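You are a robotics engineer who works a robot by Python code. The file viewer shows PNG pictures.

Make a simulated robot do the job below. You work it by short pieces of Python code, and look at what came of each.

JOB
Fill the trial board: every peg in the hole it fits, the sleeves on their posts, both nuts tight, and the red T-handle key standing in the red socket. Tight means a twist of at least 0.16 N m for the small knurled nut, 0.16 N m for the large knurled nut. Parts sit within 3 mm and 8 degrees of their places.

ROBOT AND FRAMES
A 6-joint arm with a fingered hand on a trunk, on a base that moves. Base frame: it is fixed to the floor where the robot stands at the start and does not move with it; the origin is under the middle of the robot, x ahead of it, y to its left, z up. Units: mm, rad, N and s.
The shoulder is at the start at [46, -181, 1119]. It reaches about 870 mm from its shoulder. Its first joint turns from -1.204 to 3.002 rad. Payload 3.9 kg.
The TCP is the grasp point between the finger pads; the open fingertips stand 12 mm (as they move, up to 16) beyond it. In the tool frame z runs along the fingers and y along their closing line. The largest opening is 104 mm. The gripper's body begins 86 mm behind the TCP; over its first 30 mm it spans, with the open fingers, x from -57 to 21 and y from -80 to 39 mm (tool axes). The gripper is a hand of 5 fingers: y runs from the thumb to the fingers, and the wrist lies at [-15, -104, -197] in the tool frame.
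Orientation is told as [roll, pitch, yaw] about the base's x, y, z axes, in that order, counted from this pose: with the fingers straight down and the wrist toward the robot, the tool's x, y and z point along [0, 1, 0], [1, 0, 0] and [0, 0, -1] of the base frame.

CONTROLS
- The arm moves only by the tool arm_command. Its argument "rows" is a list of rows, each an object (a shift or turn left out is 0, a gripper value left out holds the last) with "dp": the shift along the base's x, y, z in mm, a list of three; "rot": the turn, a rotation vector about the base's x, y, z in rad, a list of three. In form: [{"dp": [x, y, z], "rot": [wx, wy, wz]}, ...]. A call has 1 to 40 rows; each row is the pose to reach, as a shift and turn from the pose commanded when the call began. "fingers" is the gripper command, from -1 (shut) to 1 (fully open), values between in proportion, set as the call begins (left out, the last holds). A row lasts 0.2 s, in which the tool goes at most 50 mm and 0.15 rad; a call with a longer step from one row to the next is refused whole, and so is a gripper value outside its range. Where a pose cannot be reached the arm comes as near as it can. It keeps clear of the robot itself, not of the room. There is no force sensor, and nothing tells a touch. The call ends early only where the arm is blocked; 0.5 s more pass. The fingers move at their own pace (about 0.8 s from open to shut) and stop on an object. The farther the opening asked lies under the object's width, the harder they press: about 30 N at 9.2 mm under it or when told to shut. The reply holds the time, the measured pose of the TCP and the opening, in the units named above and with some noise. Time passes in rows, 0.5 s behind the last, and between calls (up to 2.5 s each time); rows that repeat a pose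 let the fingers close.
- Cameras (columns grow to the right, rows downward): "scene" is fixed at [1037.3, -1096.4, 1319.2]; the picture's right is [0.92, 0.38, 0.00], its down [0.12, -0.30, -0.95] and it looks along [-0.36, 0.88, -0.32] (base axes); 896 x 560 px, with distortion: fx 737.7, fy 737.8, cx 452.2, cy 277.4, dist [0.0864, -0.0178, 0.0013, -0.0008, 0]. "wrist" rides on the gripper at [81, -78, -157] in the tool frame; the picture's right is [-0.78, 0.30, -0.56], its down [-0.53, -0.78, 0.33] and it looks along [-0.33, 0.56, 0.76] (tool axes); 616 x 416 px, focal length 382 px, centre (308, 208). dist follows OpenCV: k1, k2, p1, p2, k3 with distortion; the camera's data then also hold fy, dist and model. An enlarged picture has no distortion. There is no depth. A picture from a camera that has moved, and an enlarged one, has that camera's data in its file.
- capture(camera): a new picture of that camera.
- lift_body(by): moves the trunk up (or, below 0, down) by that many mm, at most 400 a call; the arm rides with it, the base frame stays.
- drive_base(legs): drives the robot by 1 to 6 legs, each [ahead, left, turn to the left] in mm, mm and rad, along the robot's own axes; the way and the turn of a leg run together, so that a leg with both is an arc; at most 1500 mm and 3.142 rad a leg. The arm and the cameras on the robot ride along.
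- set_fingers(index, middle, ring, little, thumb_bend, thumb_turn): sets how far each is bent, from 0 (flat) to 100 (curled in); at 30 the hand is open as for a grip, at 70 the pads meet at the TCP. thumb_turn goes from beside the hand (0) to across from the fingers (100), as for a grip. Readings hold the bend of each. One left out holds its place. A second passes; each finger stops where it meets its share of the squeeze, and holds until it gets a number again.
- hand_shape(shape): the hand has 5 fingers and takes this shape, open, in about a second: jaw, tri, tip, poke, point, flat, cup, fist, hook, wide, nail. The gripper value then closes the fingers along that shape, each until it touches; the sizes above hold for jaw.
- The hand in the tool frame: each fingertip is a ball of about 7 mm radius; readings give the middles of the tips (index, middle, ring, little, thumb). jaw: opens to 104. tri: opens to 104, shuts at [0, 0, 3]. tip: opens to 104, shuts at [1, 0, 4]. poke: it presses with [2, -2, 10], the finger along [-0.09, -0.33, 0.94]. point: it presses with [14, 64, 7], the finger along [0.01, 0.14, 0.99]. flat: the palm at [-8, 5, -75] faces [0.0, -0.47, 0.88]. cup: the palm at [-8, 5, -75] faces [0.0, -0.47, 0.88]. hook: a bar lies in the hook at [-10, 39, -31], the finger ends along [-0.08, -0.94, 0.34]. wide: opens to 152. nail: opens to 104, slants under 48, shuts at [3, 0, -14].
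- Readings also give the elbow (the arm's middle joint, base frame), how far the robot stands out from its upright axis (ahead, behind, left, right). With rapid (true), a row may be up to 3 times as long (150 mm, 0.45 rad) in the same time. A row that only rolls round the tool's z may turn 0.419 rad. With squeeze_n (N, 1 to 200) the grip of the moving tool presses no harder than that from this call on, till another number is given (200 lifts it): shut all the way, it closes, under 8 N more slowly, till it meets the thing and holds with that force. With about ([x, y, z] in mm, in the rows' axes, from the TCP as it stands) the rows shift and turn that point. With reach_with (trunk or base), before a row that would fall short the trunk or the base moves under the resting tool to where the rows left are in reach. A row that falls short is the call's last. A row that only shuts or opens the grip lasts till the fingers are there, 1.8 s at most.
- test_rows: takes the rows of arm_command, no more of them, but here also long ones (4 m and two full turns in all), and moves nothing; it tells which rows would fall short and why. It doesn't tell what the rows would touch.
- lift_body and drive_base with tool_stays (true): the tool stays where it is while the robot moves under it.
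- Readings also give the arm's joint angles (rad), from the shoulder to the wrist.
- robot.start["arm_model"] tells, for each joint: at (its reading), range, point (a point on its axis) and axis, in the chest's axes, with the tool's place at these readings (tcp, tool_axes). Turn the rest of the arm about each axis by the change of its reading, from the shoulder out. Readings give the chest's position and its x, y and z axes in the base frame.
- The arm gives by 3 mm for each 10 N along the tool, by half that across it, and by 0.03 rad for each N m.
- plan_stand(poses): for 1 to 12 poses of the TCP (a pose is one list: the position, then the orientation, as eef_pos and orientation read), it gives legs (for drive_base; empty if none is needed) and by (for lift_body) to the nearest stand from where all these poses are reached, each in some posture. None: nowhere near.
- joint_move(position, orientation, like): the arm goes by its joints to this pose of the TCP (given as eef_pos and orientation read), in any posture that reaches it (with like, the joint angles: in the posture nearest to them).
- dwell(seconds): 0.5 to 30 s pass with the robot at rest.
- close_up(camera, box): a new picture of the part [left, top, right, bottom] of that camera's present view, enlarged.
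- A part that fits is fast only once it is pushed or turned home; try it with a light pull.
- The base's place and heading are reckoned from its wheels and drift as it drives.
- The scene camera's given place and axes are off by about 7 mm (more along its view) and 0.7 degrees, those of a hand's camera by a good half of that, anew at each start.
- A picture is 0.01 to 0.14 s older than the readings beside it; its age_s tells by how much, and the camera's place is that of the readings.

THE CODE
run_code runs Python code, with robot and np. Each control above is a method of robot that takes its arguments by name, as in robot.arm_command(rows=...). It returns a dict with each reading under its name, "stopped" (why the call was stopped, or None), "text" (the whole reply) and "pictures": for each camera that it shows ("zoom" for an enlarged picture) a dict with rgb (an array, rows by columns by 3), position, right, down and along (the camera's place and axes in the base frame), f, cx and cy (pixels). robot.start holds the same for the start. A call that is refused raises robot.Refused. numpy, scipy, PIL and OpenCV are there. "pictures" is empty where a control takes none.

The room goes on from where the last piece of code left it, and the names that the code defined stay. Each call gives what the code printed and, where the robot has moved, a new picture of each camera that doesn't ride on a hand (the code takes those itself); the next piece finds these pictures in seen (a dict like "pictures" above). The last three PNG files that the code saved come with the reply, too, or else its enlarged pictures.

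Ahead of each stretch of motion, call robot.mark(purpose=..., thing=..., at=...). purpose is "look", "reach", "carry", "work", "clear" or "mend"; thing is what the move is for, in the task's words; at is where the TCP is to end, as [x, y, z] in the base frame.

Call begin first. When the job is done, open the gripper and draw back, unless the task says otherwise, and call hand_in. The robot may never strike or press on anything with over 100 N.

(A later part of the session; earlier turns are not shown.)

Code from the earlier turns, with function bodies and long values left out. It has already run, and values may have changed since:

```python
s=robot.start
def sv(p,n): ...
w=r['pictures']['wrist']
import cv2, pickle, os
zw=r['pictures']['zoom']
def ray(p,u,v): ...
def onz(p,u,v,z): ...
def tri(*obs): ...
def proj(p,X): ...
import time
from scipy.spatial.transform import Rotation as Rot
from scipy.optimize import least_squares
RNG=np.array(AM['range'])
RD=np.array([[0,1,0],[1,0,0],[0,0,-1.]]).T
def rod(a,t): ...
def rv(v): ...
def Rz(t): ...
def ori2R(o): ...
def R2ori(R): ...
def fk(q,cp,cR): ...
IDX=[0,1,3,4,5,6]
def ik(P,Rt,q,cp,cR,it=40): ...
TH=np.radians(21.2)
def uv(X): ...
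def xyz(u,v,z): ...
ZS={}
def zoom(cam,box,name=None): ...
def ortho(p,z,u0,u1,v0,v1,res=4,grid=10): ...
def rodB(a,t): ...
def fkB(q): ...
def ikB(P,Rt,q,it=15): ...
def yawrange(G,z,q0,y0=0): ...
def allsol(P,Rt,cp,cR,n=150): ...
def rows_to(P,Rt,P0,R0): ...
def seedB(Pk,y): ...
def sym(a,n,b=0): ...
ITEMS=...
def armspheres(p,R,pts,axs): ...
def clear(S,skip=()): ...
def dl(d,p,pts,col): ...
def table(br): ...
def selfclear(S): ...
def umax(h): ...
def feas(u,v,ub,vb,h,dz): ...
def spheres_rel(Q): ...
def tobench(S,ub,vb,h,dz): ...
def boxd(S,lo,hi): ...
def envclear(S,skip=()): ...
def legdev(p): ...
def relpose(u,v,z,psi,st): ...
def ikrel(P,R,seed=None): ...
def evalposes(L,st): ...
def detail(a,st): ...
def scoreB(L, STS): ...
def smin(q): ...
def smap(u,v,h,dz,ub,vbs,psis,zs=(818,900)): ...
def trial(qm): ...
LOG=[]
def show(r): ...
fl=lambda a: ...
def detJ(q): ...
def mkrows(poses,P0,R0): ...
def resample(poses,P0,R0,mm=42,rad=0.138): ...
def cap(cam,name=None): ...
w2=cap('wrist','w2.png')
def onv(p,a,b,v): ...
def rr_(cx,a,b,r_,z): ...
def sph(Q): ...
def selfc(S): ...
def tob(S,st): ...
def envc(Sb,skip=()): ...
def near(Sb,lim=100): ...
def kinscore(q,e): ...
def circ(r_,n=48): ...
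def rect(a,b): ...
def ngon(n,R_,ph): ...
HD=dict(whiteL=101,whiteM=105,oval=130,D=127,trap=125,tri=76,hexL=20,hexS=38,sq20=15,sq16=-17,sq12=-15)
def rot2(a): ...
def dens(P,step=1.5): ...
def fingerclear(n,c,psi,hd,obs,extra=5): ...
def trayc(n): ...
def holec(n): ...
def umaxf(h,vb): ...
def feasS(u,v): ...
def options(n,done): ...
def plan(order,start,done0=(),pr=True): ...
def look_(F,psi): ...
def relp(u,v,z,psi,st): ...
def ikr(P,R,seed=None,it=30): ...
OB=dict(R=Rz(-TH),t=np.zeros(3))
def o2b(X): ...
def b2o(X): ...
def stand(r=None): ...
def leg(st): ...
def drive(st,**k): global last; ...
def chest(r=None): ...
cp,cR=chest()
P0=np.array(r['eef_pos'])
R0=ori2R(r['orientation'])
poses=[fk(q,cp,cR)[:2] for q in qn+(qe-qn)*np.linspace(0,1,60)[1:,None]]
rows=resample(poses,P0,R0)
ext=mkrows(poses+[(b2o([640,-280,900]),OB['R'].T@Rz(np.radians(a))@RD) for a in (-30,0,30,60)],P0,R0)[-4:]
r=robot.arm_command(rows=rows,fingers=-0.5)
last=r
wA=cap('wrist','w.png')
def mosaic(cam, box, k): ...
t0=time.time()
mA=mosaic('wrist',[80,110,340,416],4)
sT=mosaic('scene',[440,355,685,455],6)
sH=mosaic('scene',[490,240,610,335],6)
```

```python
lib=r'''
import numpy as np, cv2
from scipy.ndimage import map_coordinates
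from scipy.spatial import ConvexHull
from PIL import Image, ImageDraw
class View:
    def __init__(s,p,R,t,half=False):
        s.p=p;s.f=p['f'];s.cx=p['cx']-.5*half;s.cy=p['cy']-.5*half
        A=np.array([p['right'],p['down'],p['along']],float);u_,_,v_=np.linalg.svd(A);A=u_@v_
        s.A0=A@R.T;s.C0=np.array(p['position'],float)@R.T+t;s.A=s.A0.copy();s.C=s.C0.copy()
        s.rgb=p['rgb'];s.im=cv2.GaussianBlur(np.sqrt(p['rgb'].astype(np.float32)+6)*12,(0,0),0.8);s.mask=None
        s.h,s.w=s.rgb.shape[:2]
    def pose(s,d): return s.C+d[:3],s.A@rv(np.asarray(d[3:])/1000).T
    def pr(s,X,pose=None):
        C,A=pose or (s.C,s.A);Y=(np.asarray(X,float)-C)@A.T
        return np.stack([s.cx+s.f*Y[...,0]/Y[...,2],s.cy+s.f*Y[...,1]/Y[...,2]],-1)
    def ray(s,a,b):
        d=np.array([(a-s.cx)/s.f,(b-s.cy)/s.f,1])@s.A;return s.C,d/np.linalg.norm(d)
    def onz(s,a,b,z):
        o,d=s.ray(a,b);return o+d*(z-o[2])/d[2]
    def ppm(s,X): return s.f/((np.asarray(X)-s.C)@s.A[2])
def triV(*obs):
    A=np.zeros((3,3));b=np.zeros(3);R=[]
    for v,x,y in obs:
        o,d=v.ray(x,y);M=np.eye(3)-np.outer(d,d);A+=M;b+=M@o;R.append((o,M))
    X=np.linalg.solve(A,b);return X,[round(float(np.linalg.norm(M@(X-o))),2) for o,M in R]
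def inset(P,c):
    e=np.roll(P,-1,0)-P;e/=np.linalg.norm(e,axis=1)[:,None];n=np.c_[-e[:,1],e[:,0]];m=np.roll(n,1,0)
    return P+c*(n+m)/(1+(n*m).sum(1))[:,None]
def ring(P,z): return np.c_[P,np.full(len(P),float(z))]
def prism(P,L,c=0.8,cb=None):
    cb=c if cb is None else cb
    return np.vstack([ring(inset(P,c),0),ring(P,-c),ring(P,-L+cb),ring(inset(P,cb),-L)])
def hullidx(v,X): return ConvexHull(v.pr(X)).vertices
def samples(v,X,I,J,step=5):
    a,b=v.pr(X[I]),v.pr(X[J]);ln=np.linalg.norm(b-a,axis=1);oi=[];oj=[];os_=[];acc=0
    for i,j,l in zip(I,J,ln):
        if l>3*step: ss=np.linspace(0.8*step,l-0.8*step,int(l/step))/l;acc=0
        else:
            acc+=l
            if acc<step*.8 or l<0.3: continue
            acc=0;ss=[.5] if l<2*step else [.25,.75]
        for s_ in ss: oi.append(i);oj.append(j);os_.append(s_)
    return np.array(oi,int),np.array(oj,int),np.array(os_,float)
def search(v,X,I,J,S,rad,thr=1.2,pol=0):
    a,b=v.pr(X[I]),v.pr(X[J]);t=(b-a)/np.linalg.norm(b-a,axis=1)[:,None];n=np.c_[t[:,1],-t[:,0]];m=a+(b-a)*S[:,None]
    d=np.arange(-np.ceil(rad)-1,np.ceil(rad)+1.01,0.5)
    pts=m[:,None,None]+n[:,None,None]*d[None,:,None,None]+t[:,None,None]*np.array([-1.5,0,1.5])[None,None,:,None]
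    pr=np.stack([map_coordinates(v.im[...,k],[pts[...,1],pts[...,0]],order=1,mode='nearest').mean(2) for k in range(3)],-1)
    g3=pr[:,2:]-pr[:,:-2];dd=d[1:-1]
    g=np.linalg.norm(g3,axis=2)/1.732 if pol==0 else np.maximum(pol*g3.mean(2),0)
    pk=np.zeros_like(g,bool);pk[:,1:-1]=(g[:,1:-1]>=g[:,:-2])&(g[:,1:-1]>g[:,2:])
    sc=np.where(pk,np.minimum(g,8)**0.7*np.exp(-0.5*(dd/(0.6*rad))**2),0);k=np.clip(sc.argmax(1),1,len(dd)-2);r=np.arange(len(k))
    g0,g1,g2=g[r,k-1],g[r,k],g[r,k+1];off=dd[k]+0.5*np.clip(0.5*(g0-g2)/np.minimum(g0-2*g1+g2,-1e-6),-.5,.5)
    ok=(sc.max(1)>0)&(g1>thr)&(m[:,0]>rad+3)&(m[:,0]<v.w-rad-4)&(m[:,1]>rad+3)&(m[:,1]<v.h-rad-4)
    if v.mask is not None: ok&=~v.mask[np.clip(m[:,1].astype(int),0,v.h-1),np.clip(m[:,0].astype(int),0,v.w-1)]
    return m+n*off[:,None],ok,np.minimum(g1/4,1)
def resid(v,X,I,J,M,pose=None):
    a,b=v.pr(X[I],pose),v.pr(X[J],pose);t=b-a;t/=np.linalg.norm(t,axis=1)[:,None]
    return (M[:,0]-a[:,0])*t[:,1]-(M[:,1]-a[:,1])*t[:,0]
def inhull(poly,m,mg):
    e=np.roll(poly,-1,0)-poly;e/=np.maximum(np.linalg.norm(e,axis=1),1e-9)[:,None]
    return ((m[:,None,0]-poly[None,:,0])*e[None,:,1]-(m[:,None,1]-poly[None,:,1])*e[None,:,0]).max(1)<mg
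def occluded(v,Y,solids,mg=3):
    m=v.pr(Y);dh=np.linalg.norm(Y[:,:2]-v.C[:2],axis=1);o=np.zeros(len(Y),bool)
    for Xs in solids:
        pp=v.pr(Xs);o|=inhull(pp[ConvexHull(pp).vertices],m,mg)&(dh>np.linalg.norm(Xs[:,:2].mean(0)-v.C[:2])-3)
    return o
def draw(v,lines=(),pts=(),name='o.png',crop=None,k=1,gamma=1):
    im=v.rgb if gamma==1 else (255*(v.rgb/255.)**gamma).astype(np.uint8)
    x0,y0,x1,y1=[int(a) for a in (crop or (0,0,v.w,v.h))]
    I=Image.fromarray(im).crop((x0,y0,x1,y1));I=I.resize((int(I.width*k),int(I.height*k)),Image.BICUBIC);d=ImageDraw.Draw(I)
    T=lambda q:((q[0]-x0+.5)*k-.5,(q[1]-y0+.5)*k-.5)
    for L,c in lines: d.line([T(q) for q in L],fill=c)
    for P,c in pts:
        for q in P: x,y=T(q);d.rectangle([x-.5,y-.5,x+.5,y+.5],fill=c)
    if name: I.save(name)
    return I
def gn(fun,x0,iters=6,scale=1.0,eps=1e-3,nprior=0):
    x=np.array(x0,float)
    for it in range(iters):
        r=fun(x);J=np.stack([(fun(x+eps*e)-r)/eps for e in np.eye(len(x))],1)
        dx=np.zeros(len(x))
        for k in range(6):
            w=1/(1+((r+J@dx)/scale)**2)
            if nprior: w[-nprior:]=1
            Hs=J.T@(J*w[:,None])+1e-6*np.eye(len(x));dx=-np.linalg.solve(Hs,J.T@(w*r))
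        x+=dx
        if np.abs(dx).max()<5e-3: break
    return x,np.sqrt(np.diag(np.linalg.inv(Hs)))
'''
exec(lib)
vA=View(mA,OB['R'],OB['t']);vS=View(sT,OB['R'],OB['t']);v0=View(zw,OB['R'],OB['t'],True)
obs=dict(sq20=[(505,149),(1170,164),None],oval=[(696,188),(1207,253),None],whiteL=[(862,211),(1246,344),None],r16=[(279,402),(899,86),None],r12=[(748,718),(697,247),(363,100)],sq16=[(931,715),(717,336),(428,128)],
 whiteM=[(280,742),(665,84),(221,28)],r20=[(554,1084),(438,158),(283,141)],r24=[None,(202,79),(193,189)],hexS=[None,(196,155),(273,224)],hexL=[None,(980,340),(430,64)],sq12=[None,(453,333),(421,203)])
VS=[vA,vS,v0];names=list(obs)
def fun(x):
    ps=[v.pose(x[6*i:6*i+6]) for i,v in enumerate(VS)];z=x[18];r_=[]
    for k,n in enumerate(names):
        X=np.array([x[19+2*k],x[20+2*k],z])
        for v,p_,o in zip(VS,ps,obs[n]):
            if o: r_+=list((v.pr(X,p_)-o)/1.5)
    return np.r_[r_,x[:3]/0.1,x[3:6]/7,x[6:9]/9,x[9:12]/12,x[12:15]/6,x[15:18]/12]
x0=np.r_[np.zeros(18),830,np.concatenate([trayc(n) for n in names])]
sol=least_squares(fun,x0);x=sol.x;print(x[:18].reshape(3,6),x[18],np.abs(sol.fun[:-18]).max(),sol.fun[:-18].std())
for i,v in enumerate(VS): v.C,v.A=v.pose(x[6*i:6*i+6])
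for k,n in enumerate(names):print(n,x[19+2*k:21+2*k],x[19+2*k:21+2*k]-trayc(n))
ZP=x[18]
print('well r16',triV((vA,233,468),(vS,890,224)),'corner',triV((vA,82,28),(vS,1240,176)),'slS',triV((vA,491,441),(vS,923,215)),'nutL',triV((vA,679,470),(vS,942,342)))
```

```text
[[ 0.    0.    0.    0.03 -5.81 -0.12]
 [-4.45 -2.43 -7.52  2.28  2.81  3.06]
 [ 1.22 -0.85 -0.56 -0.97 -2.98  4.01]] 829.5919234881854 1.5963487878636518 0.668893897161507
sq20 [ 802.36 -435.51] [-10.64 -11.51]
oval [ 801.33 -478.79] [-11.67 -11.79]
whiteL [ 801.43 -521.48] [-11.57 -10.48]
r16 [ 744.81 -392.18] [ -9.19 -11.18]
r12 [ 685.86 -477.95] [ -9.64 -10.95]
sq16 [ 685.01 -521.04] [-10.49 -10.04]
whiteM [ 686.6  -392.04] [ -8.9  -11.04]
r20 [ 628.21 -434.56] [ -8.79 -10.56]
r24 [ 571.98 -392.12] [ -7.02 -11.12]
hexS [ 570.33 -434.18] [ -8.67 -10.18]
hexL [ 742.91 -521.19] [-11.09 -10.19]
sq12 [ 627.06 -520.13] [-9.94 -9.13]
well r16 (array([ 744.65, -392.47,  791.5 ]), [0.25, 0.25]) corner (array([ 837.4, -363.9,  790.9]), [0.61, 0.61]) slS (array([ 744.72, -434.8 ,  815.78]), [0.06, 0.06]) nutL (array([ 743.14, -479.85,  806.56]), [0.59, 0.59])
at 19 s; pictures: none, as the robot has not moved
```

```python
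def shape(n,d):
    if n[0]=='r' or n[:2] in('sl','nu'): return circ(d[0],40)
    if n[:3]=='hex': return ngon(6,d[0]/np.sqrt(3),30)
    if n[:2]=='sq': return rect(d[0],d[0])
    if n[:5]=='white': return rect(d[0],d[1])
    if n=='oval': return circ(1,40)*[d[0],d[1]]
    if n=='tri': return ngon(3,d[0],0)
    if n=='trap': return np.array([[d[0]/2,-d[1]/2],[d[0]/2,d[1]/2],[-d[0]/2,d[2]/2],[-d[0]/2,-d[2]/2]])
    if n=='D':
        a=np.arccos(-d[1]/d[0]);t=np.linspace(-a,a,23);return np.c_[d[0]*np.cos(t)-(d[0]-d[1])/2,d[0]*np.sin(t)]
DIM=dict(r12=[6],r16=[8],r20=[10],r24=[12],hexL=[20],hexS=[15],whiteL=[14,27],whiteM=[12,20],sq20=[20],sq16=[16],sq12=[12],oval=[8,14],tri=[14.5],trap=[16,15,26],D=[13.5,3],slS=[8.3],slL=[11],nutS=[13.3],nutL=[14.5])
PEG={n:dict(xy=trayc(n)+[-9.5,-10.8],hd=float(HD.get(n,0)),z=ZP) for n in ITEMS}
for k,n in enumerate(names): PEG[n]['xy']=x[19+2*k:21+2*k].copy()
for n in('slS','slL'):PEG[n]['z']=815.8
for n in('nutS','nutL'):PEG[n]['z']=805
for n,c in (('tri',vS.onz(190,333,ZP)),('trap',(vA.onz(765,957,ZP)+vA.onz(846,1063,ZP)+vA.onz(776,1103,ZP)+vA.onz(730,1043,ZP))/4),('D',vA.onz(532,729,ZP)),('slS',vA.onz(491,441,815.8)),('slL',vS.onz(199,294,815.8)),('nutS',vA.onz(251,1131,805)),('nutL',vA.onz(679,470,805))): PEG[n]['xy']=c[:2]
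ZT=791.3
WELL={n:np.r_[trayc(n)+[-9.5,-10.8],np.linalg.norm(shape(n,DIM[n]),axis=1).max()+1.7] for n in ITEMS if n[:2]!='nu'}
def pegX(n,xy,hd,z,d,L=45):
    P=shape(n,d)@rot2(hd).T+xy;return prism(P,L,0.8)+[0,0,z]
def handmask(v,r=None):
    r=r or v.p['reading'];Rt=ori2R(r['orientation']);P=np.array(r['eef_pos']);p=v.p
    m=np.zeros((v.h,v.w),np.uint8);k=v.f/382.2
    tp=lambda a:np.array([(a[0]-308)*k+v.cx,(a[1]-208)*k+v.cy])
    cv2.fillPoly(m,[np.array([tp(a) for a in [(378,165),(400,134),(450,132),(620,250),(620,420),(445,420),(432,356),(340,380),(305,360),(325,285),(378,238)]]).astype(np.int32)],1)
    ft=np.array(r['fingertips'],float)
    def ball(c,rad):
        X=(P+Rt@c-p['position']);Y=np.array([X@p['right'],X@p['down'],X@p['along']])
        return np.array([v.cx+v.f*Y[0]/Y[2],v.cy+v.f*Y[1]/Y[2]])+circ(rad*v.f/Y[2],16)
    for i in (0,1,4):
        t=ft[i];ch=[t,t+[0,17,-11],t+[0,27,-38],np.array([t[0],45,-85])] if i<4 else [t,t+[2,-10,-25],t+[3,-18,-60]]
        for a,b in zip(ch[:-1],ch[1:]): cv2.fillConvexPoly(m,cv2.convexHull(np.vstack([ball(a,12),ball(b,13)]).astype(np.int32)),1)
    v.mask=m>0
handmask(vA)
def trayoverlay(v,name,**k):
    Ls=[]
    for n,g in PEG.items():
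        X=pegX(n,g['xy'],g['hd'],g['z'],DIM[n],g['z']-ZT);h=hullidx(v,X);Ls.append((v.pr(X[np.r_[h,h[0]]]),'lime'))
    for n,w_ in WELL.items(): P=circ(w_[2],40)+w_[:2];Ls.append((v.pr(ring(np.r_[P,P[:1]],ZT)),'red'))
    if v.mask is not None:
        for c in cv2.findContours(v.mask.astype(np.uint8),cv2.RETR_LIST,cv2.CHAIN_APPROX_SIMPLE)[0]:Ls.append((c[:,0],'cyan'))
    draw(v,Ls,name=name,**k)
trayoverlay(vA,'m1.png');trayoverlay(vS,'m2.png')
```

```text
at 19 s; pictures: m1.png, m2.png
```

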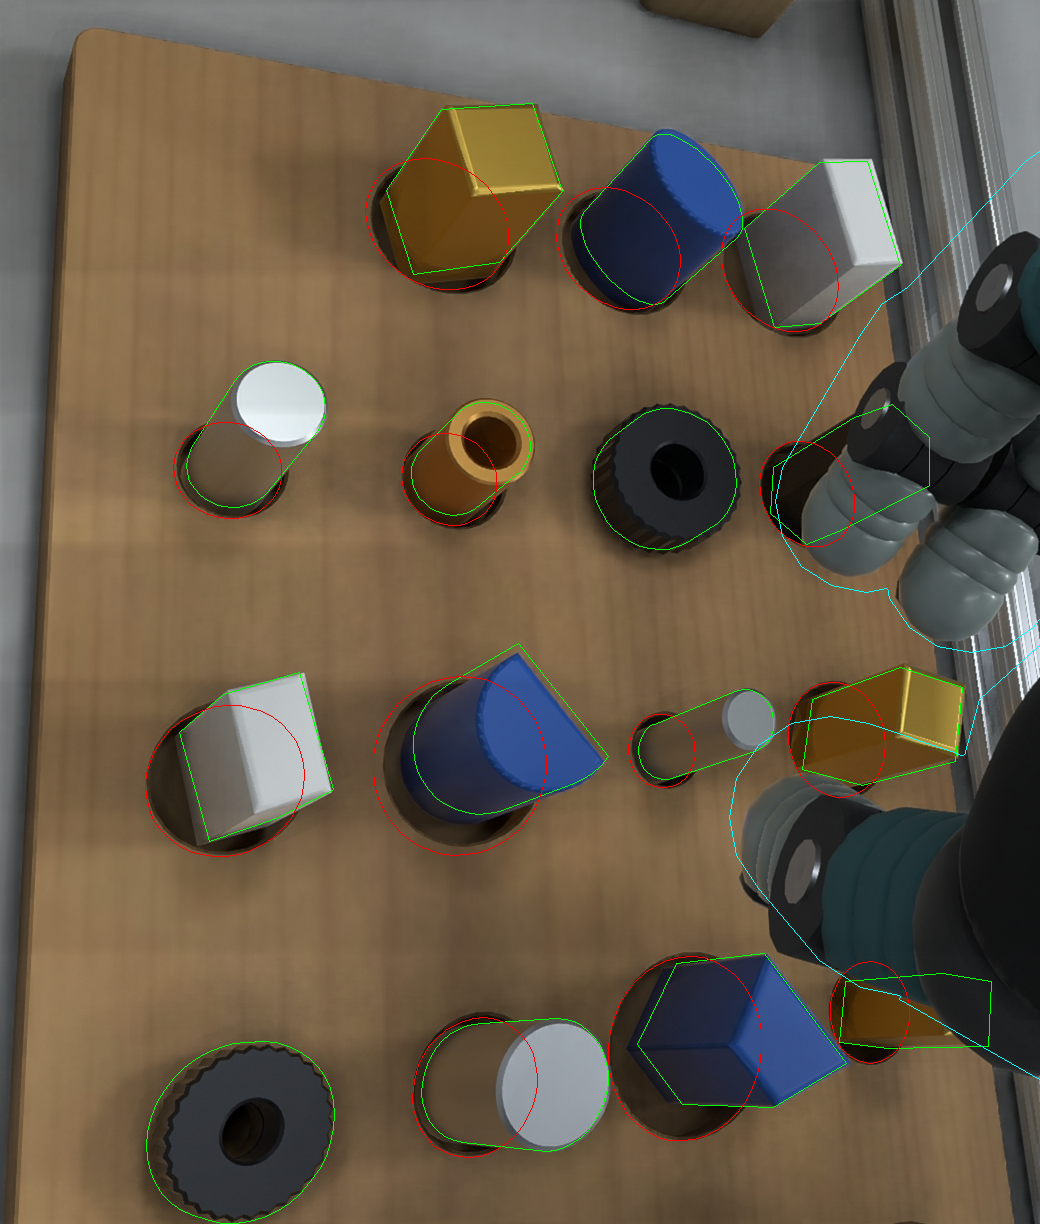

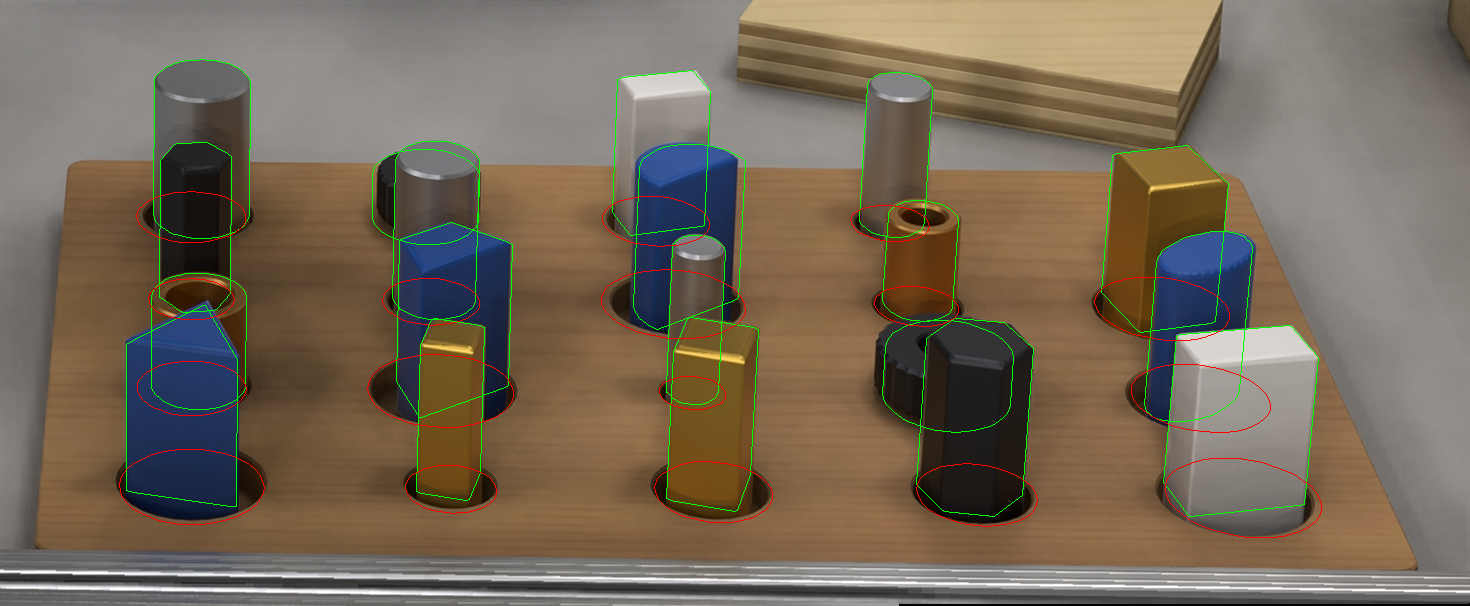

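```python
t0=time.time()
def ringseg(v,X,off,n):
    I=np.arange(n)+off;J=np.roll(I,-1);p=v.pr(X[I])
    area=(p[:,0]*np.roll(p[:,1],-1)-p[:,1]*np.roll(p[:,0],-1)).sum()
    return (I,J) if area>0 else (J,I)
def hullseg(v,X,off,n):
    h=hullidx(v,X[off:off+n])+off;return h,np.roll(h,-1)
def trayedges(v,X,OFF,present,rad,zt):
    sol={n:X[OFF[n][0]:OFF[n][0]+OFF[n][1]] for n in present};o=[]
    for key,(off,cnt) in OFF.items():
        well=key.startswith('W')
        if not well and (key not in present or key[:2]=='nu'): continue
        I,J=ringseg(v,X,off,cnt) if well else hullseg(v,X,off,cnt)
        I,J,S=samples(v,X,I,J,7)
        if not len(I): continue
        Y=X[I]+(X[J]-X[I])*S[:,None]
        ok=~occluded(v,Y,[s_ for n,s_ in sol.items() if n!=key],3)
        if not well: ok&=Y[:,2]>zt+4
        M,ok2,w_=search(v,X,I,J,S,rad*v.ppm(Y.mean(0)),pol=1 if well else 0);ok&=ok2
        o.append((I[ok],J[ok],M[ok],w_[ok]))
    return [np.concatenate(a) for a in zip(*o)]
NM=list(ITEMS);PN=[n for n in NM if n[:2]!='nu']
DIM['slS']=[9];DIM['oval']=[8.5,13.5];DIM['D']=[13,3];DIM['nutS']=[12.7];DIM['nutL']=[15]
def pack():
    x=[ZP,PEG['slS']['z'],PEG['slL']['z'],ZT]
    for n in PN: x+=list(PEG[n]['xy'])+[PEG[n]['hd']]+list(DIM[n])+list(WELL[n])
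    return np.array(x,float)
def build(x,store=False):
    global ZP,ZT
    k=4;Xs=[];OFF={};c=0
    for n in PN:
        nd=len(DIM[n]);z=x[1] if n=='slS' else x[2] if n=='slL' else x[0]
        A=pegX(n,x[k:k+2],x[k+2],z,x[k+3:k+3+nd],z-x[3]+1);w_=x[k+3+nd:k+6+nd];B=ring(circ(w_[2],48)+w_[:2],x[3])
        if store: PEG[n].update(xy=x[k:k+2].copy(),hd=float(x[k+2]),z=float(z));DIM[n]=list(x[k+3:k+3+nd]);WELL[n]=w_.copy()
        OFF[n]=(c,len(A));c+=len(A);OFF['W'+n]=(c,len(B));c+=len(B);Xs+=[A,B];k+=6+nd
    for n in ('nutS','nutL'):
        g=PEG[n];A=pegX(n,g['xy'],0,g['z'],DIM[n],14);OFF[n]=(c,len(A));c+=len(A);Xs.append(A)
    if store: ZP,ZT=x[0],x[3]
    return np.vstack(Xs),OFF
v1=View(ZS['w1'],Rz(-TH),np.zeros(3),True);v1.C,v1.A=v0.C.copy(),v0.A.copy()
def trayBA(VS,rads,pri,present=NM):
  for rad in rads:
    xm=pack();X,OFF=build(xm);E=[trayedges(v,X,OFF,present,rad,ZT) for v in VS];nv=6*len(VS)
    def fun(x):
        X,_=build(x[nv:]);r_=[];pp=[]
        for i,(v,(I,J,M,w_)) in enumerate(zip(VS,E)):
            C,A=v.pose(x[6*i:6*i+6]);r_.append(resid(v,X,I,J,M,(C,A))*w_/0.6)
            pp.append(np.r_[(C-v.C0),Rot.from_matrix(A.T@v.A0).as_rotvec()*1000]/np.array(pri[i]))
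        return np.concatenate(r_+pp+[(x[nv:]-xm)/3])
    x,sd=gn(fun,np.r_[np.zeros(nv),xm],2,1.5,nprior=nv+len(xm));r_=fun(x)[:-(nv+len(xm))]*0.6
    for i,v in enumerate(VS): v.C,v.A=v.pose(x[6*i:6*i+6])
    build(x[nv:],True);print(rad,len(r_),np.median(np.abs(r_)),time.time()-t0)
  return E
PRI=[[.05,.05,.05,8,8,.05],[4,4,4,12,12,12],[3,3,3,10,10,10]]
E=trayBA([vA,vS,v0],(2.0,1.2,0.7,0.5),PRI)
for v in (vA,vS,v0): print(v.C-v.C0,Rot.from_matrix(v.A.T@v.A0).as_rotvec()*1000)
print(ZP,ZT)
for n in PN: print(n,PEG[n]['xy'],round(PEG[n]['hd'],1),round(PEG[n]['z'],1),np.array(DIM[n]),WELL[n])
trayoverlay(vA,'m1.png');trayoverlay(vS,'m2.png')
```

```text
2.0 2118 0.23238404136447588 3.904836893081665
1.2 2139 0.20490771262461038 6.763843774795532
0.7 2149 0.19358302871884714 10.062704086303711
0.5 2140 0.179954794114344 13.594840049743652
[-0.  0.  0.] [ 0.15 -6.61 -0.  ]
[ 5.31 -2.85 -8.2 ] [ 4.36  6.33 11.14]
[ 0.28 -0.79  0.01] [-0.23 -3.81  5.59]
831.3878937315766 793.4574329492395
r12 [ 686.11 -477.4 ] 2.4 831.4 [6.01] [ 686.06 -477.12    7.48]
hexL [ 743.86 -520.9 ] 11.9 831.4 [19.58] [ 743.97 -520.99   13.47]
whiteL [ 801.62 -521.22] 99.5 831.4 [14.02 26.94] [ 801.85 -521.27   17.21]
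sq20 [ 802.31 -435.26] 13.5 831.4 [19.67] [ 802.37 -435.38   16.11]
oval [ 801.86 -478.26] 127.8 831.4 [ 7.98 13.94] [ 802.09 -478.31   15.96]
r16 [ 744.53 -391.82] 5.2 831.4 [7.93] [ 744.71 -392.12   10.02]
tri [ 570.02 -519.69] 76.0 831.4 [14.94] [ 570.19 -520.12   16.92]
r24 [ 571.73 -391.86] 1.4 831.4 [11.93] [ 570.85 -391.31   13.91]
trap [ 628.14 -477.11] 125.6 831.4 [15.98 13.71 25.68] [ 628.32 -477.39   17.25]
r20 [ 628.47 -434.18] 1.2 831.4 [10.] [ 628.35 -434.14   11.72]
sq12 [ 627.94 -520.07] -16.7 831.4 [11.98] [ 628.09 -520.39   10.46]
hexS [ 570.51 -434.01] 38.4 831.4 [14.51] [ 570.56 -434.17   10.33]
whiteM [ 686.68 -391.61] 101.7 831.4 [12.19 20.04] [ 686.37 -391.7    13.35]
D [ 685.27 -433.09] 126.9 831.4 [12.93  3.12] [ 686.51 -434.74   16.03]
sq16 [ 685.83 -520.48] -18.3 831.4 [15.92] [ 686.03 -520.69   13.29]
slS [ 744.64 -434.17] 1.0 817.6 [8.86] [ 744.12 -434.65   10.5 ]
slL [ 571.48 -477.62] -1.0 817.8 [11.22] [ 570.49 -477.29   13.34]
at 19 s; pictures: m1.png, m2.png
```

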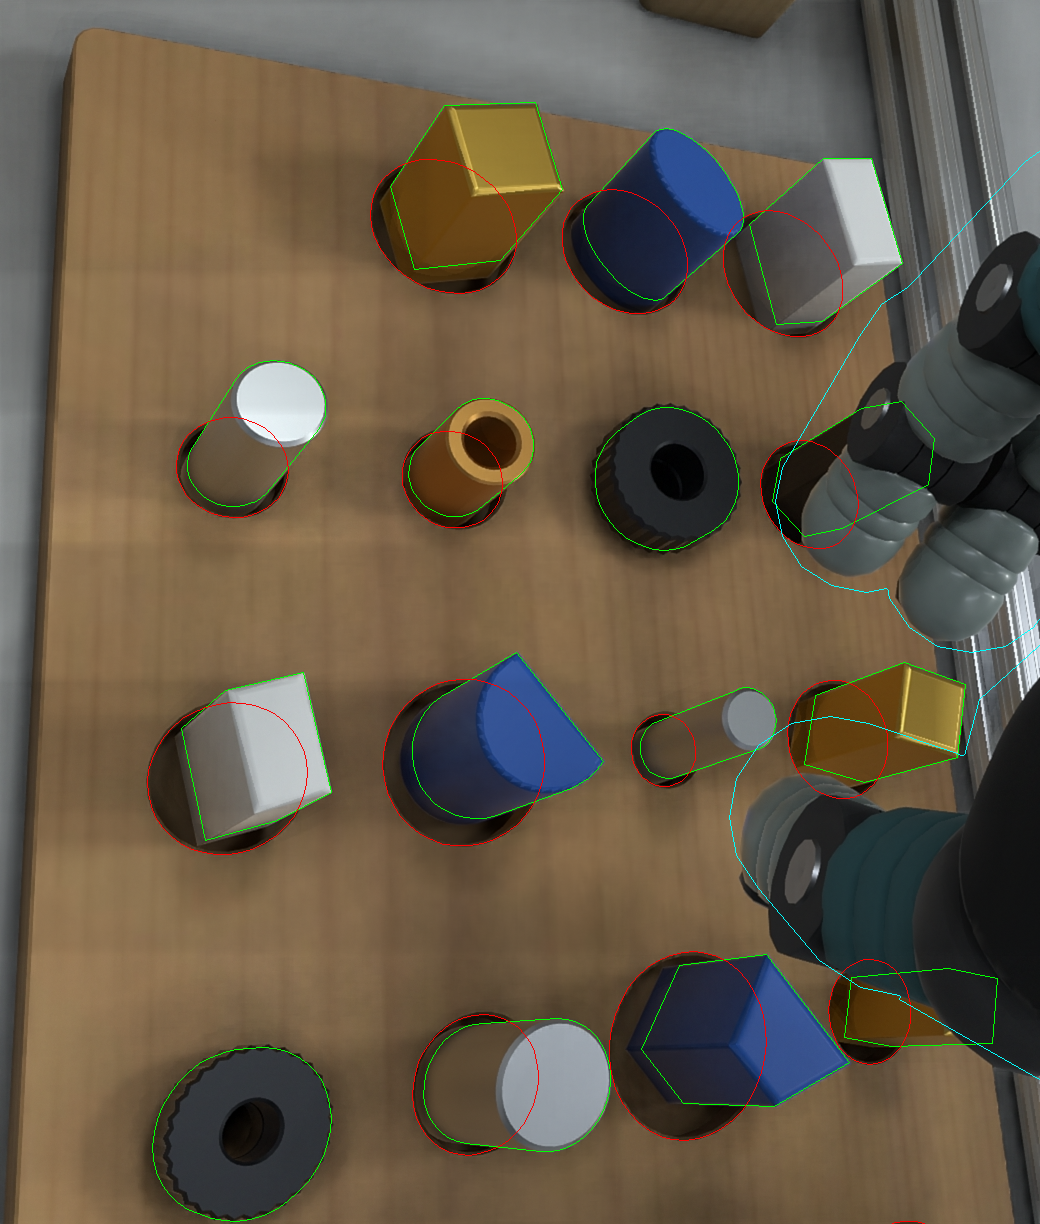

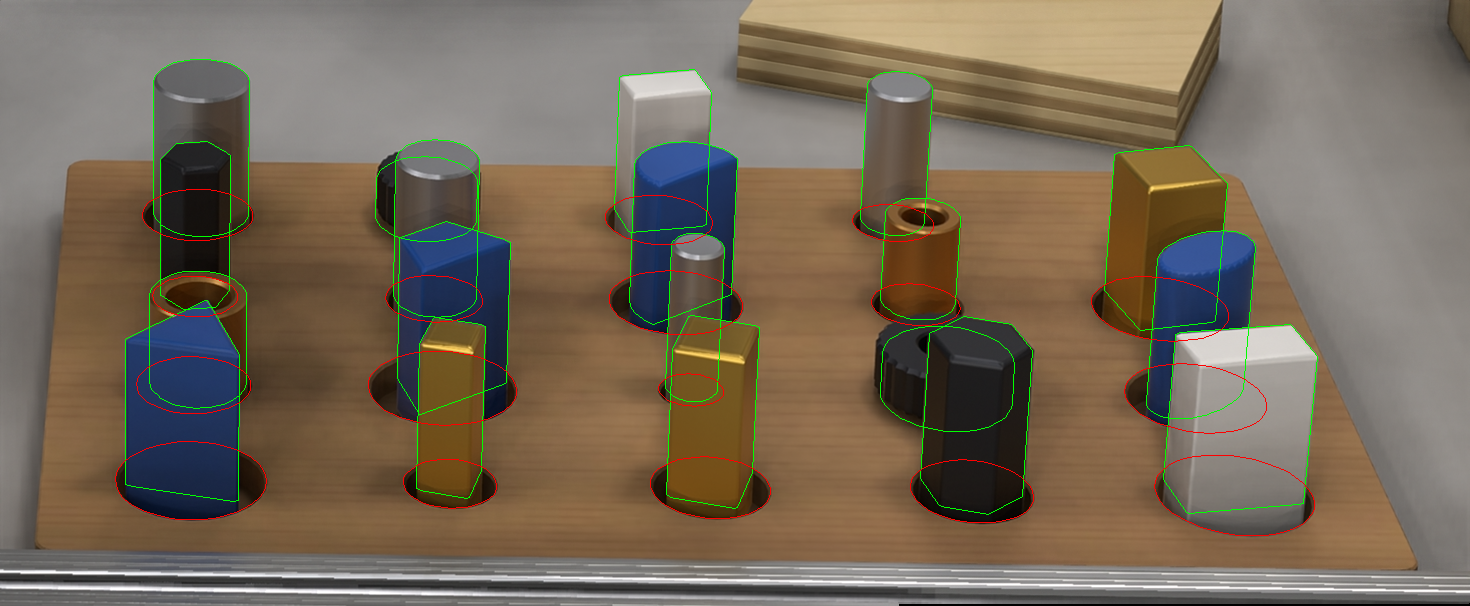

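```python
def sview(p,half=False):
    v=View(p,Rz(-TH),np.zeros(3),half);v.C,v.A=vS.C.copy(),vS.A.copy();return v
vH=sview(sH)
def toolpose(r=None):
    r=r or last;return o2b(r['eef_pos']),OB['R']@ori2R(r['orientation'])
Pt,Rt=toolpose();ft=np.array(last['fingertips']);print(Pt,'cam in tool',Rt.T@(vA.C0-Pt),vA.A0@Rt)
for v,nm,cr in ((vA,'m1.png',(700,380,1040,1000)),(vH,'m2.png',(250,320,700,575))):
    Ls=[]
    for i in (0,1,4):
        X=Pt+Rt@ft[i];c=circ(7*v.ppm(X),40)+v.pr(X);Ls.append((np.r_[c,c[:1]],'red'));print(i,v.pr(X),v.ppm(X))
    draw(v,Ls,name=nm,crop=cr,k=2)
```

```text
[ 675.85 -440.2   935.2 ] cam in tool [  80.33  -79.3  -157.64] [[-0.78  0.3  -0.56]
 [-0.53 -0.78  0.33]
 [-0.34  0.56  0.76]]
0 [866.02 510.34] 7.586735806806603
1 [971.64 572.79] 7.357098336955245
4 [831.19 826.38] 8.419975061257398
0 [536.5  470.75] 4.339395608685043
1 [507.25 496.03] 4.402804004864391
4 [360.5  447.34] 4.289110810658545
at 19 s; pictures: m1.png, m2.png
```

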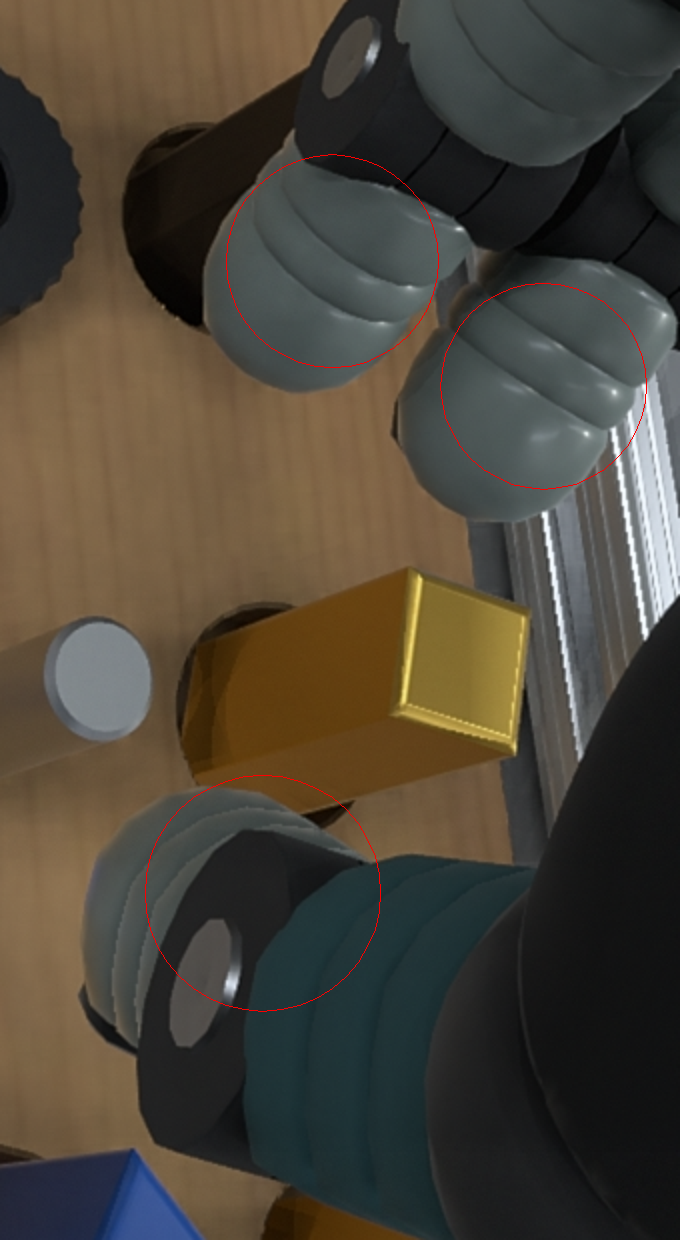

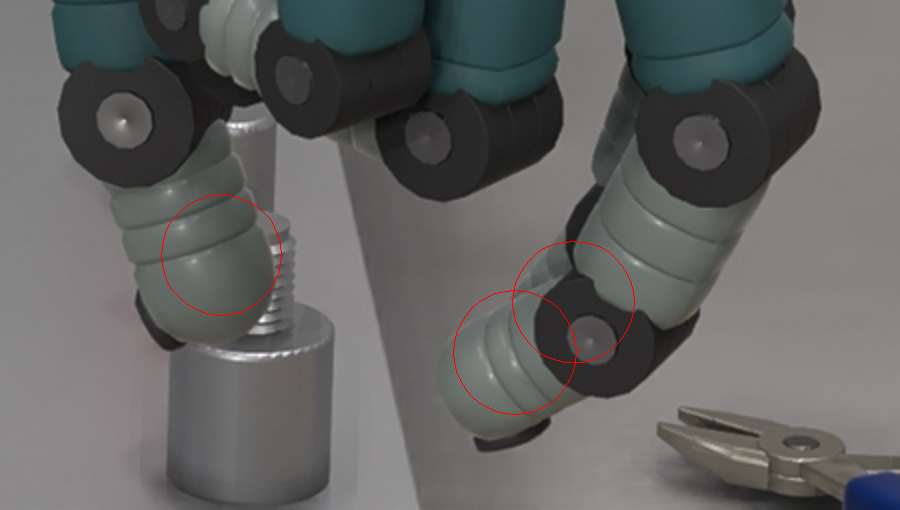

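```python
for nm,a,b,i in (('middle',(948.5,591),(498.5,510),1),('thumb',(802,842),(354,460),4)):
    X,e=triV((vA,*a),(vH,*b));print(nm,Rt.T@(X-Pt),'reported',ft[i],e,'r',50/vA.ppm(X),29/vH.ppm(X))
def onx(v,a,b,x):
    o,d=v.ray(a,b);o=Rt.T@(o-Pt);d=Rt.T@d;return o+d*(x-o[0])/d[0]
print('index at x=11',onx(vA,851,527,11),onx(vA,851,527,9.5))
print('mid DIP face',onx(vH,546,490,-16),'PIP face',onx(vH,601,391,-17),'thumb IP face',onx(vH,312,380,-8),'ring PIP',onx(vH,464,388,-33),'little PIP',onx(vH,396,360,-48))
print([ (l['opening'],l['fingertips']) for l in LOG])
```

```text
middle [-8.14 18.21  7.67] reported [-8.5 20.3  3.7] [0.06, 0.06] r 6.852570625112191 6.60371503718078
thumb [  0.63 -22.51   6.73] reported [ -0.4 -20.5   2.8] [0.04, 0.04] r 5.987588526154702 6.781458289092916
index at x=11 [11.   15.63  2.79] [ 9.5  17.68  6.26]
mid DIP face [-16.    32.79  -2.97] PIP face [-17.    45.13 -29.37] thumb IP face [ -8.   -29.77 -14.63] ring PIP [-33.   19.5 -30.3] little PIP [-48.     9.83 -39.81]
[(36.9, [[9.5, 24.2, 3.1], [-9.2, 24.6, 3.9], [-25.2, -6.9, -54.4], [-35.7, -7.9, -61.5], [1.0, -26.5, 3.8]]), (23.8, [[9.4, 19.6, 3.8], [-8.5, 20.3, 3.7], [-25.2, -6.9, -54.4], [-37.4, -8.2, -61.8], [-0.4, -20.5, 2.8]])]
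at 19 s; pictures: none, as the robot has not moved
```

```python
HE=dict(c=Rt.T@(vA.C-Pt)-np.array([0.5,-2.1,3.6]),A=vA.A@Rt)
def tool_from_view(v):
    u_,_,v_=np.linalg.svd(v.A.T@HE['A']);R=u_@v_;return v.C-R@HE['c'],R
def setOB(v,r=None,pr=True):
    r=r or v.p['reading'];P,R=tool_from_view(v);Ro=ori2R(r['orientation']);D=R@Ro.T
    yaw=np.arctan2(D[1,0]-D[0,1],D[0,0]+D[1,1]);old=o2b(r['eef_pos']);oy=np.arctan2(OB['R'][1,0],OB['R'][0,0])
    OB['R']=Rz(yaw);OB['t']=P-OB['R']@np.array(r['eef_pos'])
    if pr: print('tool',P,'shift',P-old,'dyaw(mrad)',round((yaw-oy)*1000,1),'tilt vs reading',Rot.from_matrix(D@Rz(-yaw)).as_rotvec()[:2]*1000,'tilt',R[:2,2]*1000)
setOB(vA)
def wview(p,half=False):
    v=View(p,OB['R'],OB['t'],half);P,R=toolpose(p.get('reading'));v.C=P+R@HE['c'];v.A=HE['A']@R.T;v.C0,v.A0=v.C.copy(),v.A.copy();handmask(v,p.get('reading'));return v
def RP(psi): return Rz(np.radians(psi))@RD
def psi_of(R): return np.degrees(np.arctan2(R[1,1],R[0,1]))
def mkpath(wps,P0,R0,blend=25,vmax=44,acc=16,wmax=0.135):
    # wps: (P,R,speed) in bench frame; corners are rounded
    Ps=[np.array(P0,float)]+[np.array(w_[0],float) for w_ in wps]
    Ws=[np.zeros(3)]+[np.array(r_['rot']) for r_ in mkrows([(w_[0],w_[1]) for w_ in wps],P0,R0)]
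    Z=np.c_[np.array(Ps),np.array(Ws)*(vmax/wmax)];sp=[w_[2] if len(w_)>2 else vmax for w_ in wps]
    nr=lambda d:np.maximum(np.linalg.norm(d[...,:3],axis=-1),np.linalg.norm(d[...,3:],axis=-1))
    L=np.maximum(nr(np.diff(Z,axis=0)),1e-6);pts=[Z[0]];vs=[sp[0]]
    for i in range(len(L)):
        b0=0 if i==0 else min(blend,L[i]/2,L[i-1]/2);b1=0 if i==len(L)-1 else min(blend,L[i]/2,L[i+1]/2)
        d=(Z[i+1]-Z[i])/L[i];n=max(2,int((L[i]-b0-b1)/0.5))
        for t in np.linspace(b0,L[i]-b1,n)[1:]: pts.append(Z[i]+d*t);vs.append(sp[i])
        if b1>0:
            a,c=Z[i+1]-d*b1,Z[i+1]+(Z[i+2]-Z[i+1])/L[i+1]*b1
            for t in np.linspace(0,1,30)[1:]: pts.append((1-t)**2*a+2*t*(1-t)*Z[i+1]+t*t*c);vs.append(min(max(sp[i],sp[i+1]),30) if min(sp[i],sp[i+1])>20 else (sp[i]+sp[i+1])/2)
    pts=np.array(pts);ds=np.maximum(nr(np.diff(pts,axis=0)),1e-9);v=np.array(vs,float);v[0]=min(v[0],acc/2);v[-1]=min(v[-1],acc/3)
    for i in range(1,len(v)): v[i]=min(v[i],np.sqrt(v[i-1]**2+2*acc*ds[i-1]))
    for i in range(len(v)-2,-1,-1): v[i]=min(v[i],np.sqrt(v[i+1]**2+2*acc*ds[i]))
    T=np.r_[0,np.cumsum(2*ds/(v[1:]+v[:-1]))];n=max(1,int(np.ceil(T[-1]-1e-6)));ts=np.linspace(0,T[-1],n+1)[1:]
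    O=np.stack([np.interp(ts,T,pts[:,k]) for k in range(6)],1);return O[:,:3],O[:,3:]/(vmax/wmax)
def simpath(Ps,Ws,R0,st=None,q=None,skip=('tray','board','table')):
    st=stand() if st is None else st;q=np.array(last['joint angles']) if q is None else q;Qs=[];es=[]
    for P,w_ in zip(Ps,Ws):
        Pr,_=relp(P[0],P[1],P[2]-OB['t'][2],0,st);q,e=ikr(Pr,Rz(-np.radians(st[2]))@rv(w_)@R0,q,10);Qs.append(q);es.append(e)
    Qs=np.array(Qs);S,_=sph(Qs);Sb=tob(S,st)+[0,0,OB['t'][2]];mg=np.minimum(Qs-RNG[:,0],RNG[:,1]-Qs)[:,IDX].min()
    return dict(err=round(max(es),1),env=round(envc(Sb,skip).min()),near={k:v for k,v in near(Sb,40).items() if k not in skip},bellows=round(selfc(S).min()),smin=round(smin(Qs).min()),lim=round(mg,2),q=Qs[-1])
def go(wps,cur=None,dry=False,hold=0,minenv=8,quiet=False,blend=25,**kw):
    global last
    P0,R0=cur or toolpose();Ps,Ws=mkpath(wps,P0,R0,blend=blend);sm=simpath(Ps,Ws,R0)
    rows=[dict(dp=fl((P-P0)@OB['R']),rot=fl(w_@OB['R'])) for P,w_ in zip(Ps,Ws)];rows+=[rows[-1]]*hold
    tx=robot.test_rows(rows=rows[:40])['text'].split('\n')[0]
    if not quiet or dry: print(len(rows),'rows',sm,tx)
    if dry: return sm
    assert tx.startswith('every row') and sm['env']>=minenv and sm['bellows']>-5 and len(rows)<=40,(tx,sm)
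    last=robot.arm_command(rows=rows,**kw);LOG.append(last)
    if last['stopped']: print('STOPPED',last['stopped'])
    P,R=toolpose();print('t',last['t'],'tool',P,'psi',round(psi_of(R),2),'err',P-wps[-1][0],'open',last['opening'])
    return last
def grip(**kw):
    global last
    last=robot.arm_command(rows=[dict(dp=[0,0,0])],**kw);LOG.append(last);print('t',last['t'],'open',last['opening'],last['bend'],[last['fingertips'][i] for i in (0,1,4)],last['stopped']);return last
def contacts(P):
    D=dens(P,0.2);o=[]
    for x_,r_,sg in ((9.4,6.8,1),(-8.7,6.8,1),(0.3,7.5,-1)):
        m=np.abs(D[:,0]-x_)<r_;o.append(sg*(sg*D[m,1]+np.sqrt(r_**2-(D[m,0]-x_)**2)).max() if m.any() else np.nan)
    return np.array(o)
def grasp_pose(n,psi,depth=8):
    g=PEG[n];R=RP(psi);P=(shape(n,DIM[n])@rot2(g['hd']).T)@R[:2,:2]+[0.3,0];c=contacts(P)
    y=-(np.nanmean(c[:2])+c[2]+0.5)/2;off=np.array([0.3,y,3.7-depth])
    return np.r_[g['xy'],g['z']]-R@off,R,c+y
Pg_,Rg_,c=grasp_pose('r12',-30);print(Pg_,c)
robot.mark(purpose='reach',thing='small round peg',at=fl(b2o(Pg_)))
go([(Pg_+[0,0,32],Rg_)])
def wmosaic(Xs,k=4,pad=8):
    P,R=toolpose();C=P+R@HE['c'];Y=(np.array(Xs,float)-C)@(HE['A']@R.T).T;pp=np.c_[308+382.2*Y[:,0]/Y[:,2],208+382.2*Y[:,1]/Y[:,2]]
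    b=[max(0,pp[:,0].min()-pad),max(0,pp[:,1].min()-pad),min(440,pp[:,0].max()+pad),min(416,pp[:,1].max()+pad)]
    return wview(mosaic('wrist',b,k))
vB=wview(mosaic('wrist',[20,0,440,416],3));trayoverlay(vB,'m1.png')
```

```text
tool [ 674.29 -438.7   931.6 ] shift [-1.56  1.49 -3.6 ] dyaw(mrad) 0.0 tilt vs reading [-0.  0.] tilt [1.   1.73]
[ 684.24 -476.67  827.09] [ 10.97  11.07 -11.52]
4 rows {'err': np.float64(0.0), 'env': 76, 'near': {}, 'bellows': 135, 'smin': 70, 'lim': np.float64(0.9), 'q': array([ 0.16,  0.76,  0.  ,  1.16,  0.32, -0.91,  0.76])} every row is in reach
t 20.3 tool [ 685.5 -474.8  857.1] psi -30.08 err [ 1.25  1.87 -1.99] open 23.8
at 20 s; pictures: scene, m1.png
```

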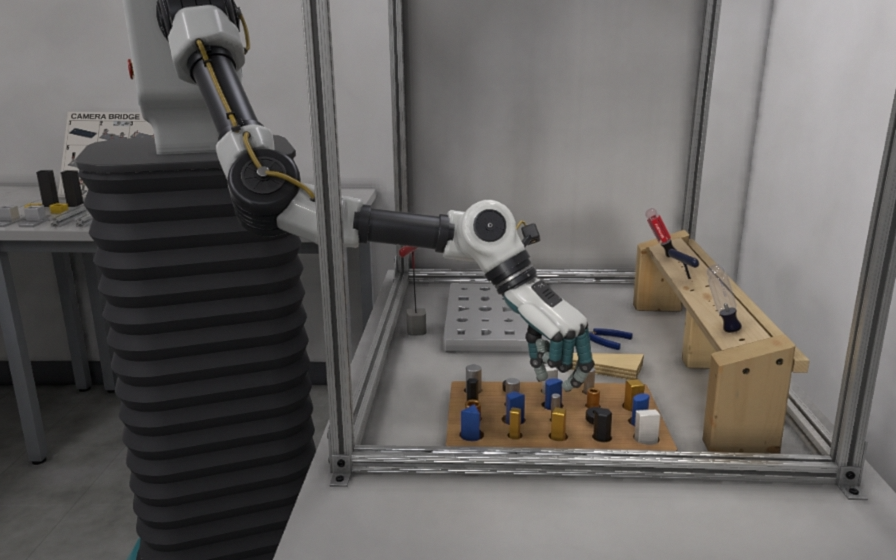

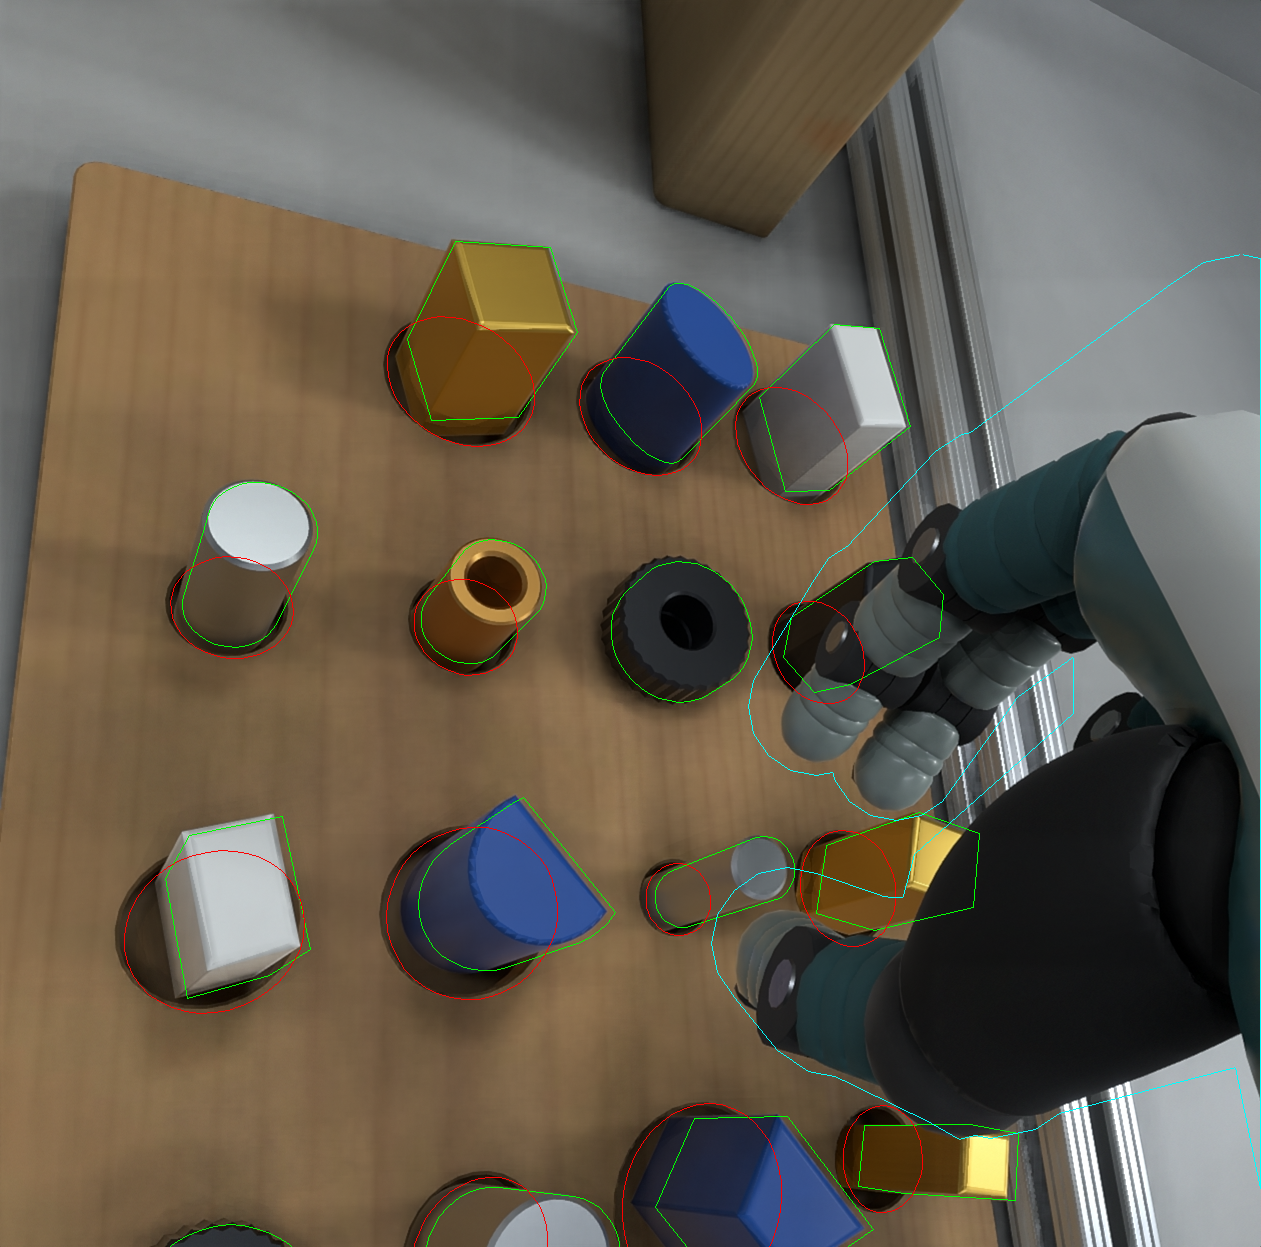

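```python
def campose(p):
    A=np.array([p['right'],p['down'],p['along']],float);u_,_,v_=np.linalg.svd(A);return np.array(p['position'],float),u_@v_
for nm,p,r_ in (('start',w,s),('A',mA,mA['reading']),('B',vB.p,last),('w2',w2,None)):
    if r_ is None: continue
    C,A=campose(p);Ro=ori2R(r_['orientation']);print(nm,Ro.T@(C-np.array(r_['eef_pos'])),(A@Ro).round(4).ravel().tolist())
print(robot.capture(camera='wrist').keys())
def traylocal(v,present,rads=(2.5,1.2,0.6)):
    X,OFF=build(pack())
    for rad in rads:
        I,J,M,w_=trayedges(v,X,OFF,present,rad,ZT)
        x,sd=gn(lambda d:resid(v,X,I,J,M,v.pose(d))*w_/0.6,np.zeros(6),4,1.5);v.C,v.A=v.pose(x)
    r_=resid(v,X,I,J,M);print('tray fit n',len(r_),'med',np.median(np.abs(r_)).round(2),'in',(np.abs(r_)<1).mean().round(2))
traylocal(vB,NM);print(vB.C-vB.C0,Rot.from_matrix(vB.A.T@vB.A0).as_rotvec()*1000);print(tool_from_view(vB)[0],Pg_+[0,0,32])
print('camera shift by readings',(vB.p['position']-mA['position'])@OB['R'].T,'by vision',vB.C-vA.C)
```

```text
start [  80.54  -78.28 -157.74] [-0.775, 0.2969, -0.5579, -0.5359, -0.7766, 0.3312, -0.3349, 0.5556, 0.761]
A [  80.33  -79.3  -157.64] [-0.7751, 0.2953, -0.5585, -0.5349, -0.7773, 0.3313, -0.3363, 0.5556, 0.7604]
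B [  78.13  -78.56 -158.82] [-0.7752, 0.297, -0.5575, -0.5361, -0.7761, 0.3321, -0.3341, 0.5563, 0.7609]
dict_keys(['stopped', 'text', 'taken', 'pictures'])
tray fit n 730 med 0.28 in 0.88
[-0.36 -1.53  1.31] [1.62 2.76 3.8 ]
[ 685.1  -475.96  858.16] [ 684.24 -476.67  859.09]
camera shift by readings [ 11.04 -38.18 -73.4 ] by vision [ 11.15 -37.42 -73.28]
at 20 s; pictures: none, as the robot has not moved
```

```python
rr=robot.capture(camera='wrist');print(rr['text'],rr['taken'] if not isinstance(rr['taken'],dict) else rr['taken'].keys())
C,A=campose(w);HE0=dict(c=np.array([80.6,-78.4,-157.5]),A=A@ori2R(s['orientation']))
def settle(p):
    # tool pose at the time of a wrist picture, as a reading
    global last
    C,A=campose(p);R=A.T@HE0['A'];last=dict(last);last['eef_pos']=fl(C-R@HE0['c']);last['orientation']=fl(R2ori(R));p['reading']=last;return p
settle(vB.p);setOB(vB)
go([(Pg_,Rg_,12)])
grip(fingers=-1,squeeze_n=18)
g1=wview(settle(mosaic('wrist',[190,170,400,350],3)));sv(g1.p,'m1.png');print(toolpose()[0]-Pg_)
sg=sview(mosaic('scene',[490,330,620,420],6));sv(sg.p,'m2.png')
```

```text
taken 
tool [ 685.1  -475.96  858.16] shift [ 0.78  0.83 -0.26] dyaw(mrad) 3.3 tilt vs reading [1.3 3.7] tilt [-3.63  2.11]
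3 rows {'err': np.float64(0.0), 'env': 89, 'near': {}, 'bellows': 124, 'smin': 68, 'lim': np.float64(0.99), 'q': array([ 0.2 ,  0.7 ,  0.  ,  1.03,  0.28, -0.82,  0.73])} every row is in reach
t 21.9 tool [ 684.29 -477.17  826.64] psi -29.89 err [ 0.04 -0.5  -0.44] open 23.8
t 23.4 open 1.6 [65.0, 72.0, 98.0, 99.0, 69.0, 100.0] [[10.0, 11.5, 5.1], [-9.3, 0.9, 1.4], [0.4, -5.2, 2.0]] None
[-0.59 -0.34 -0.18]
at 23 s; pictures: scene, m1.png, m2.png
```

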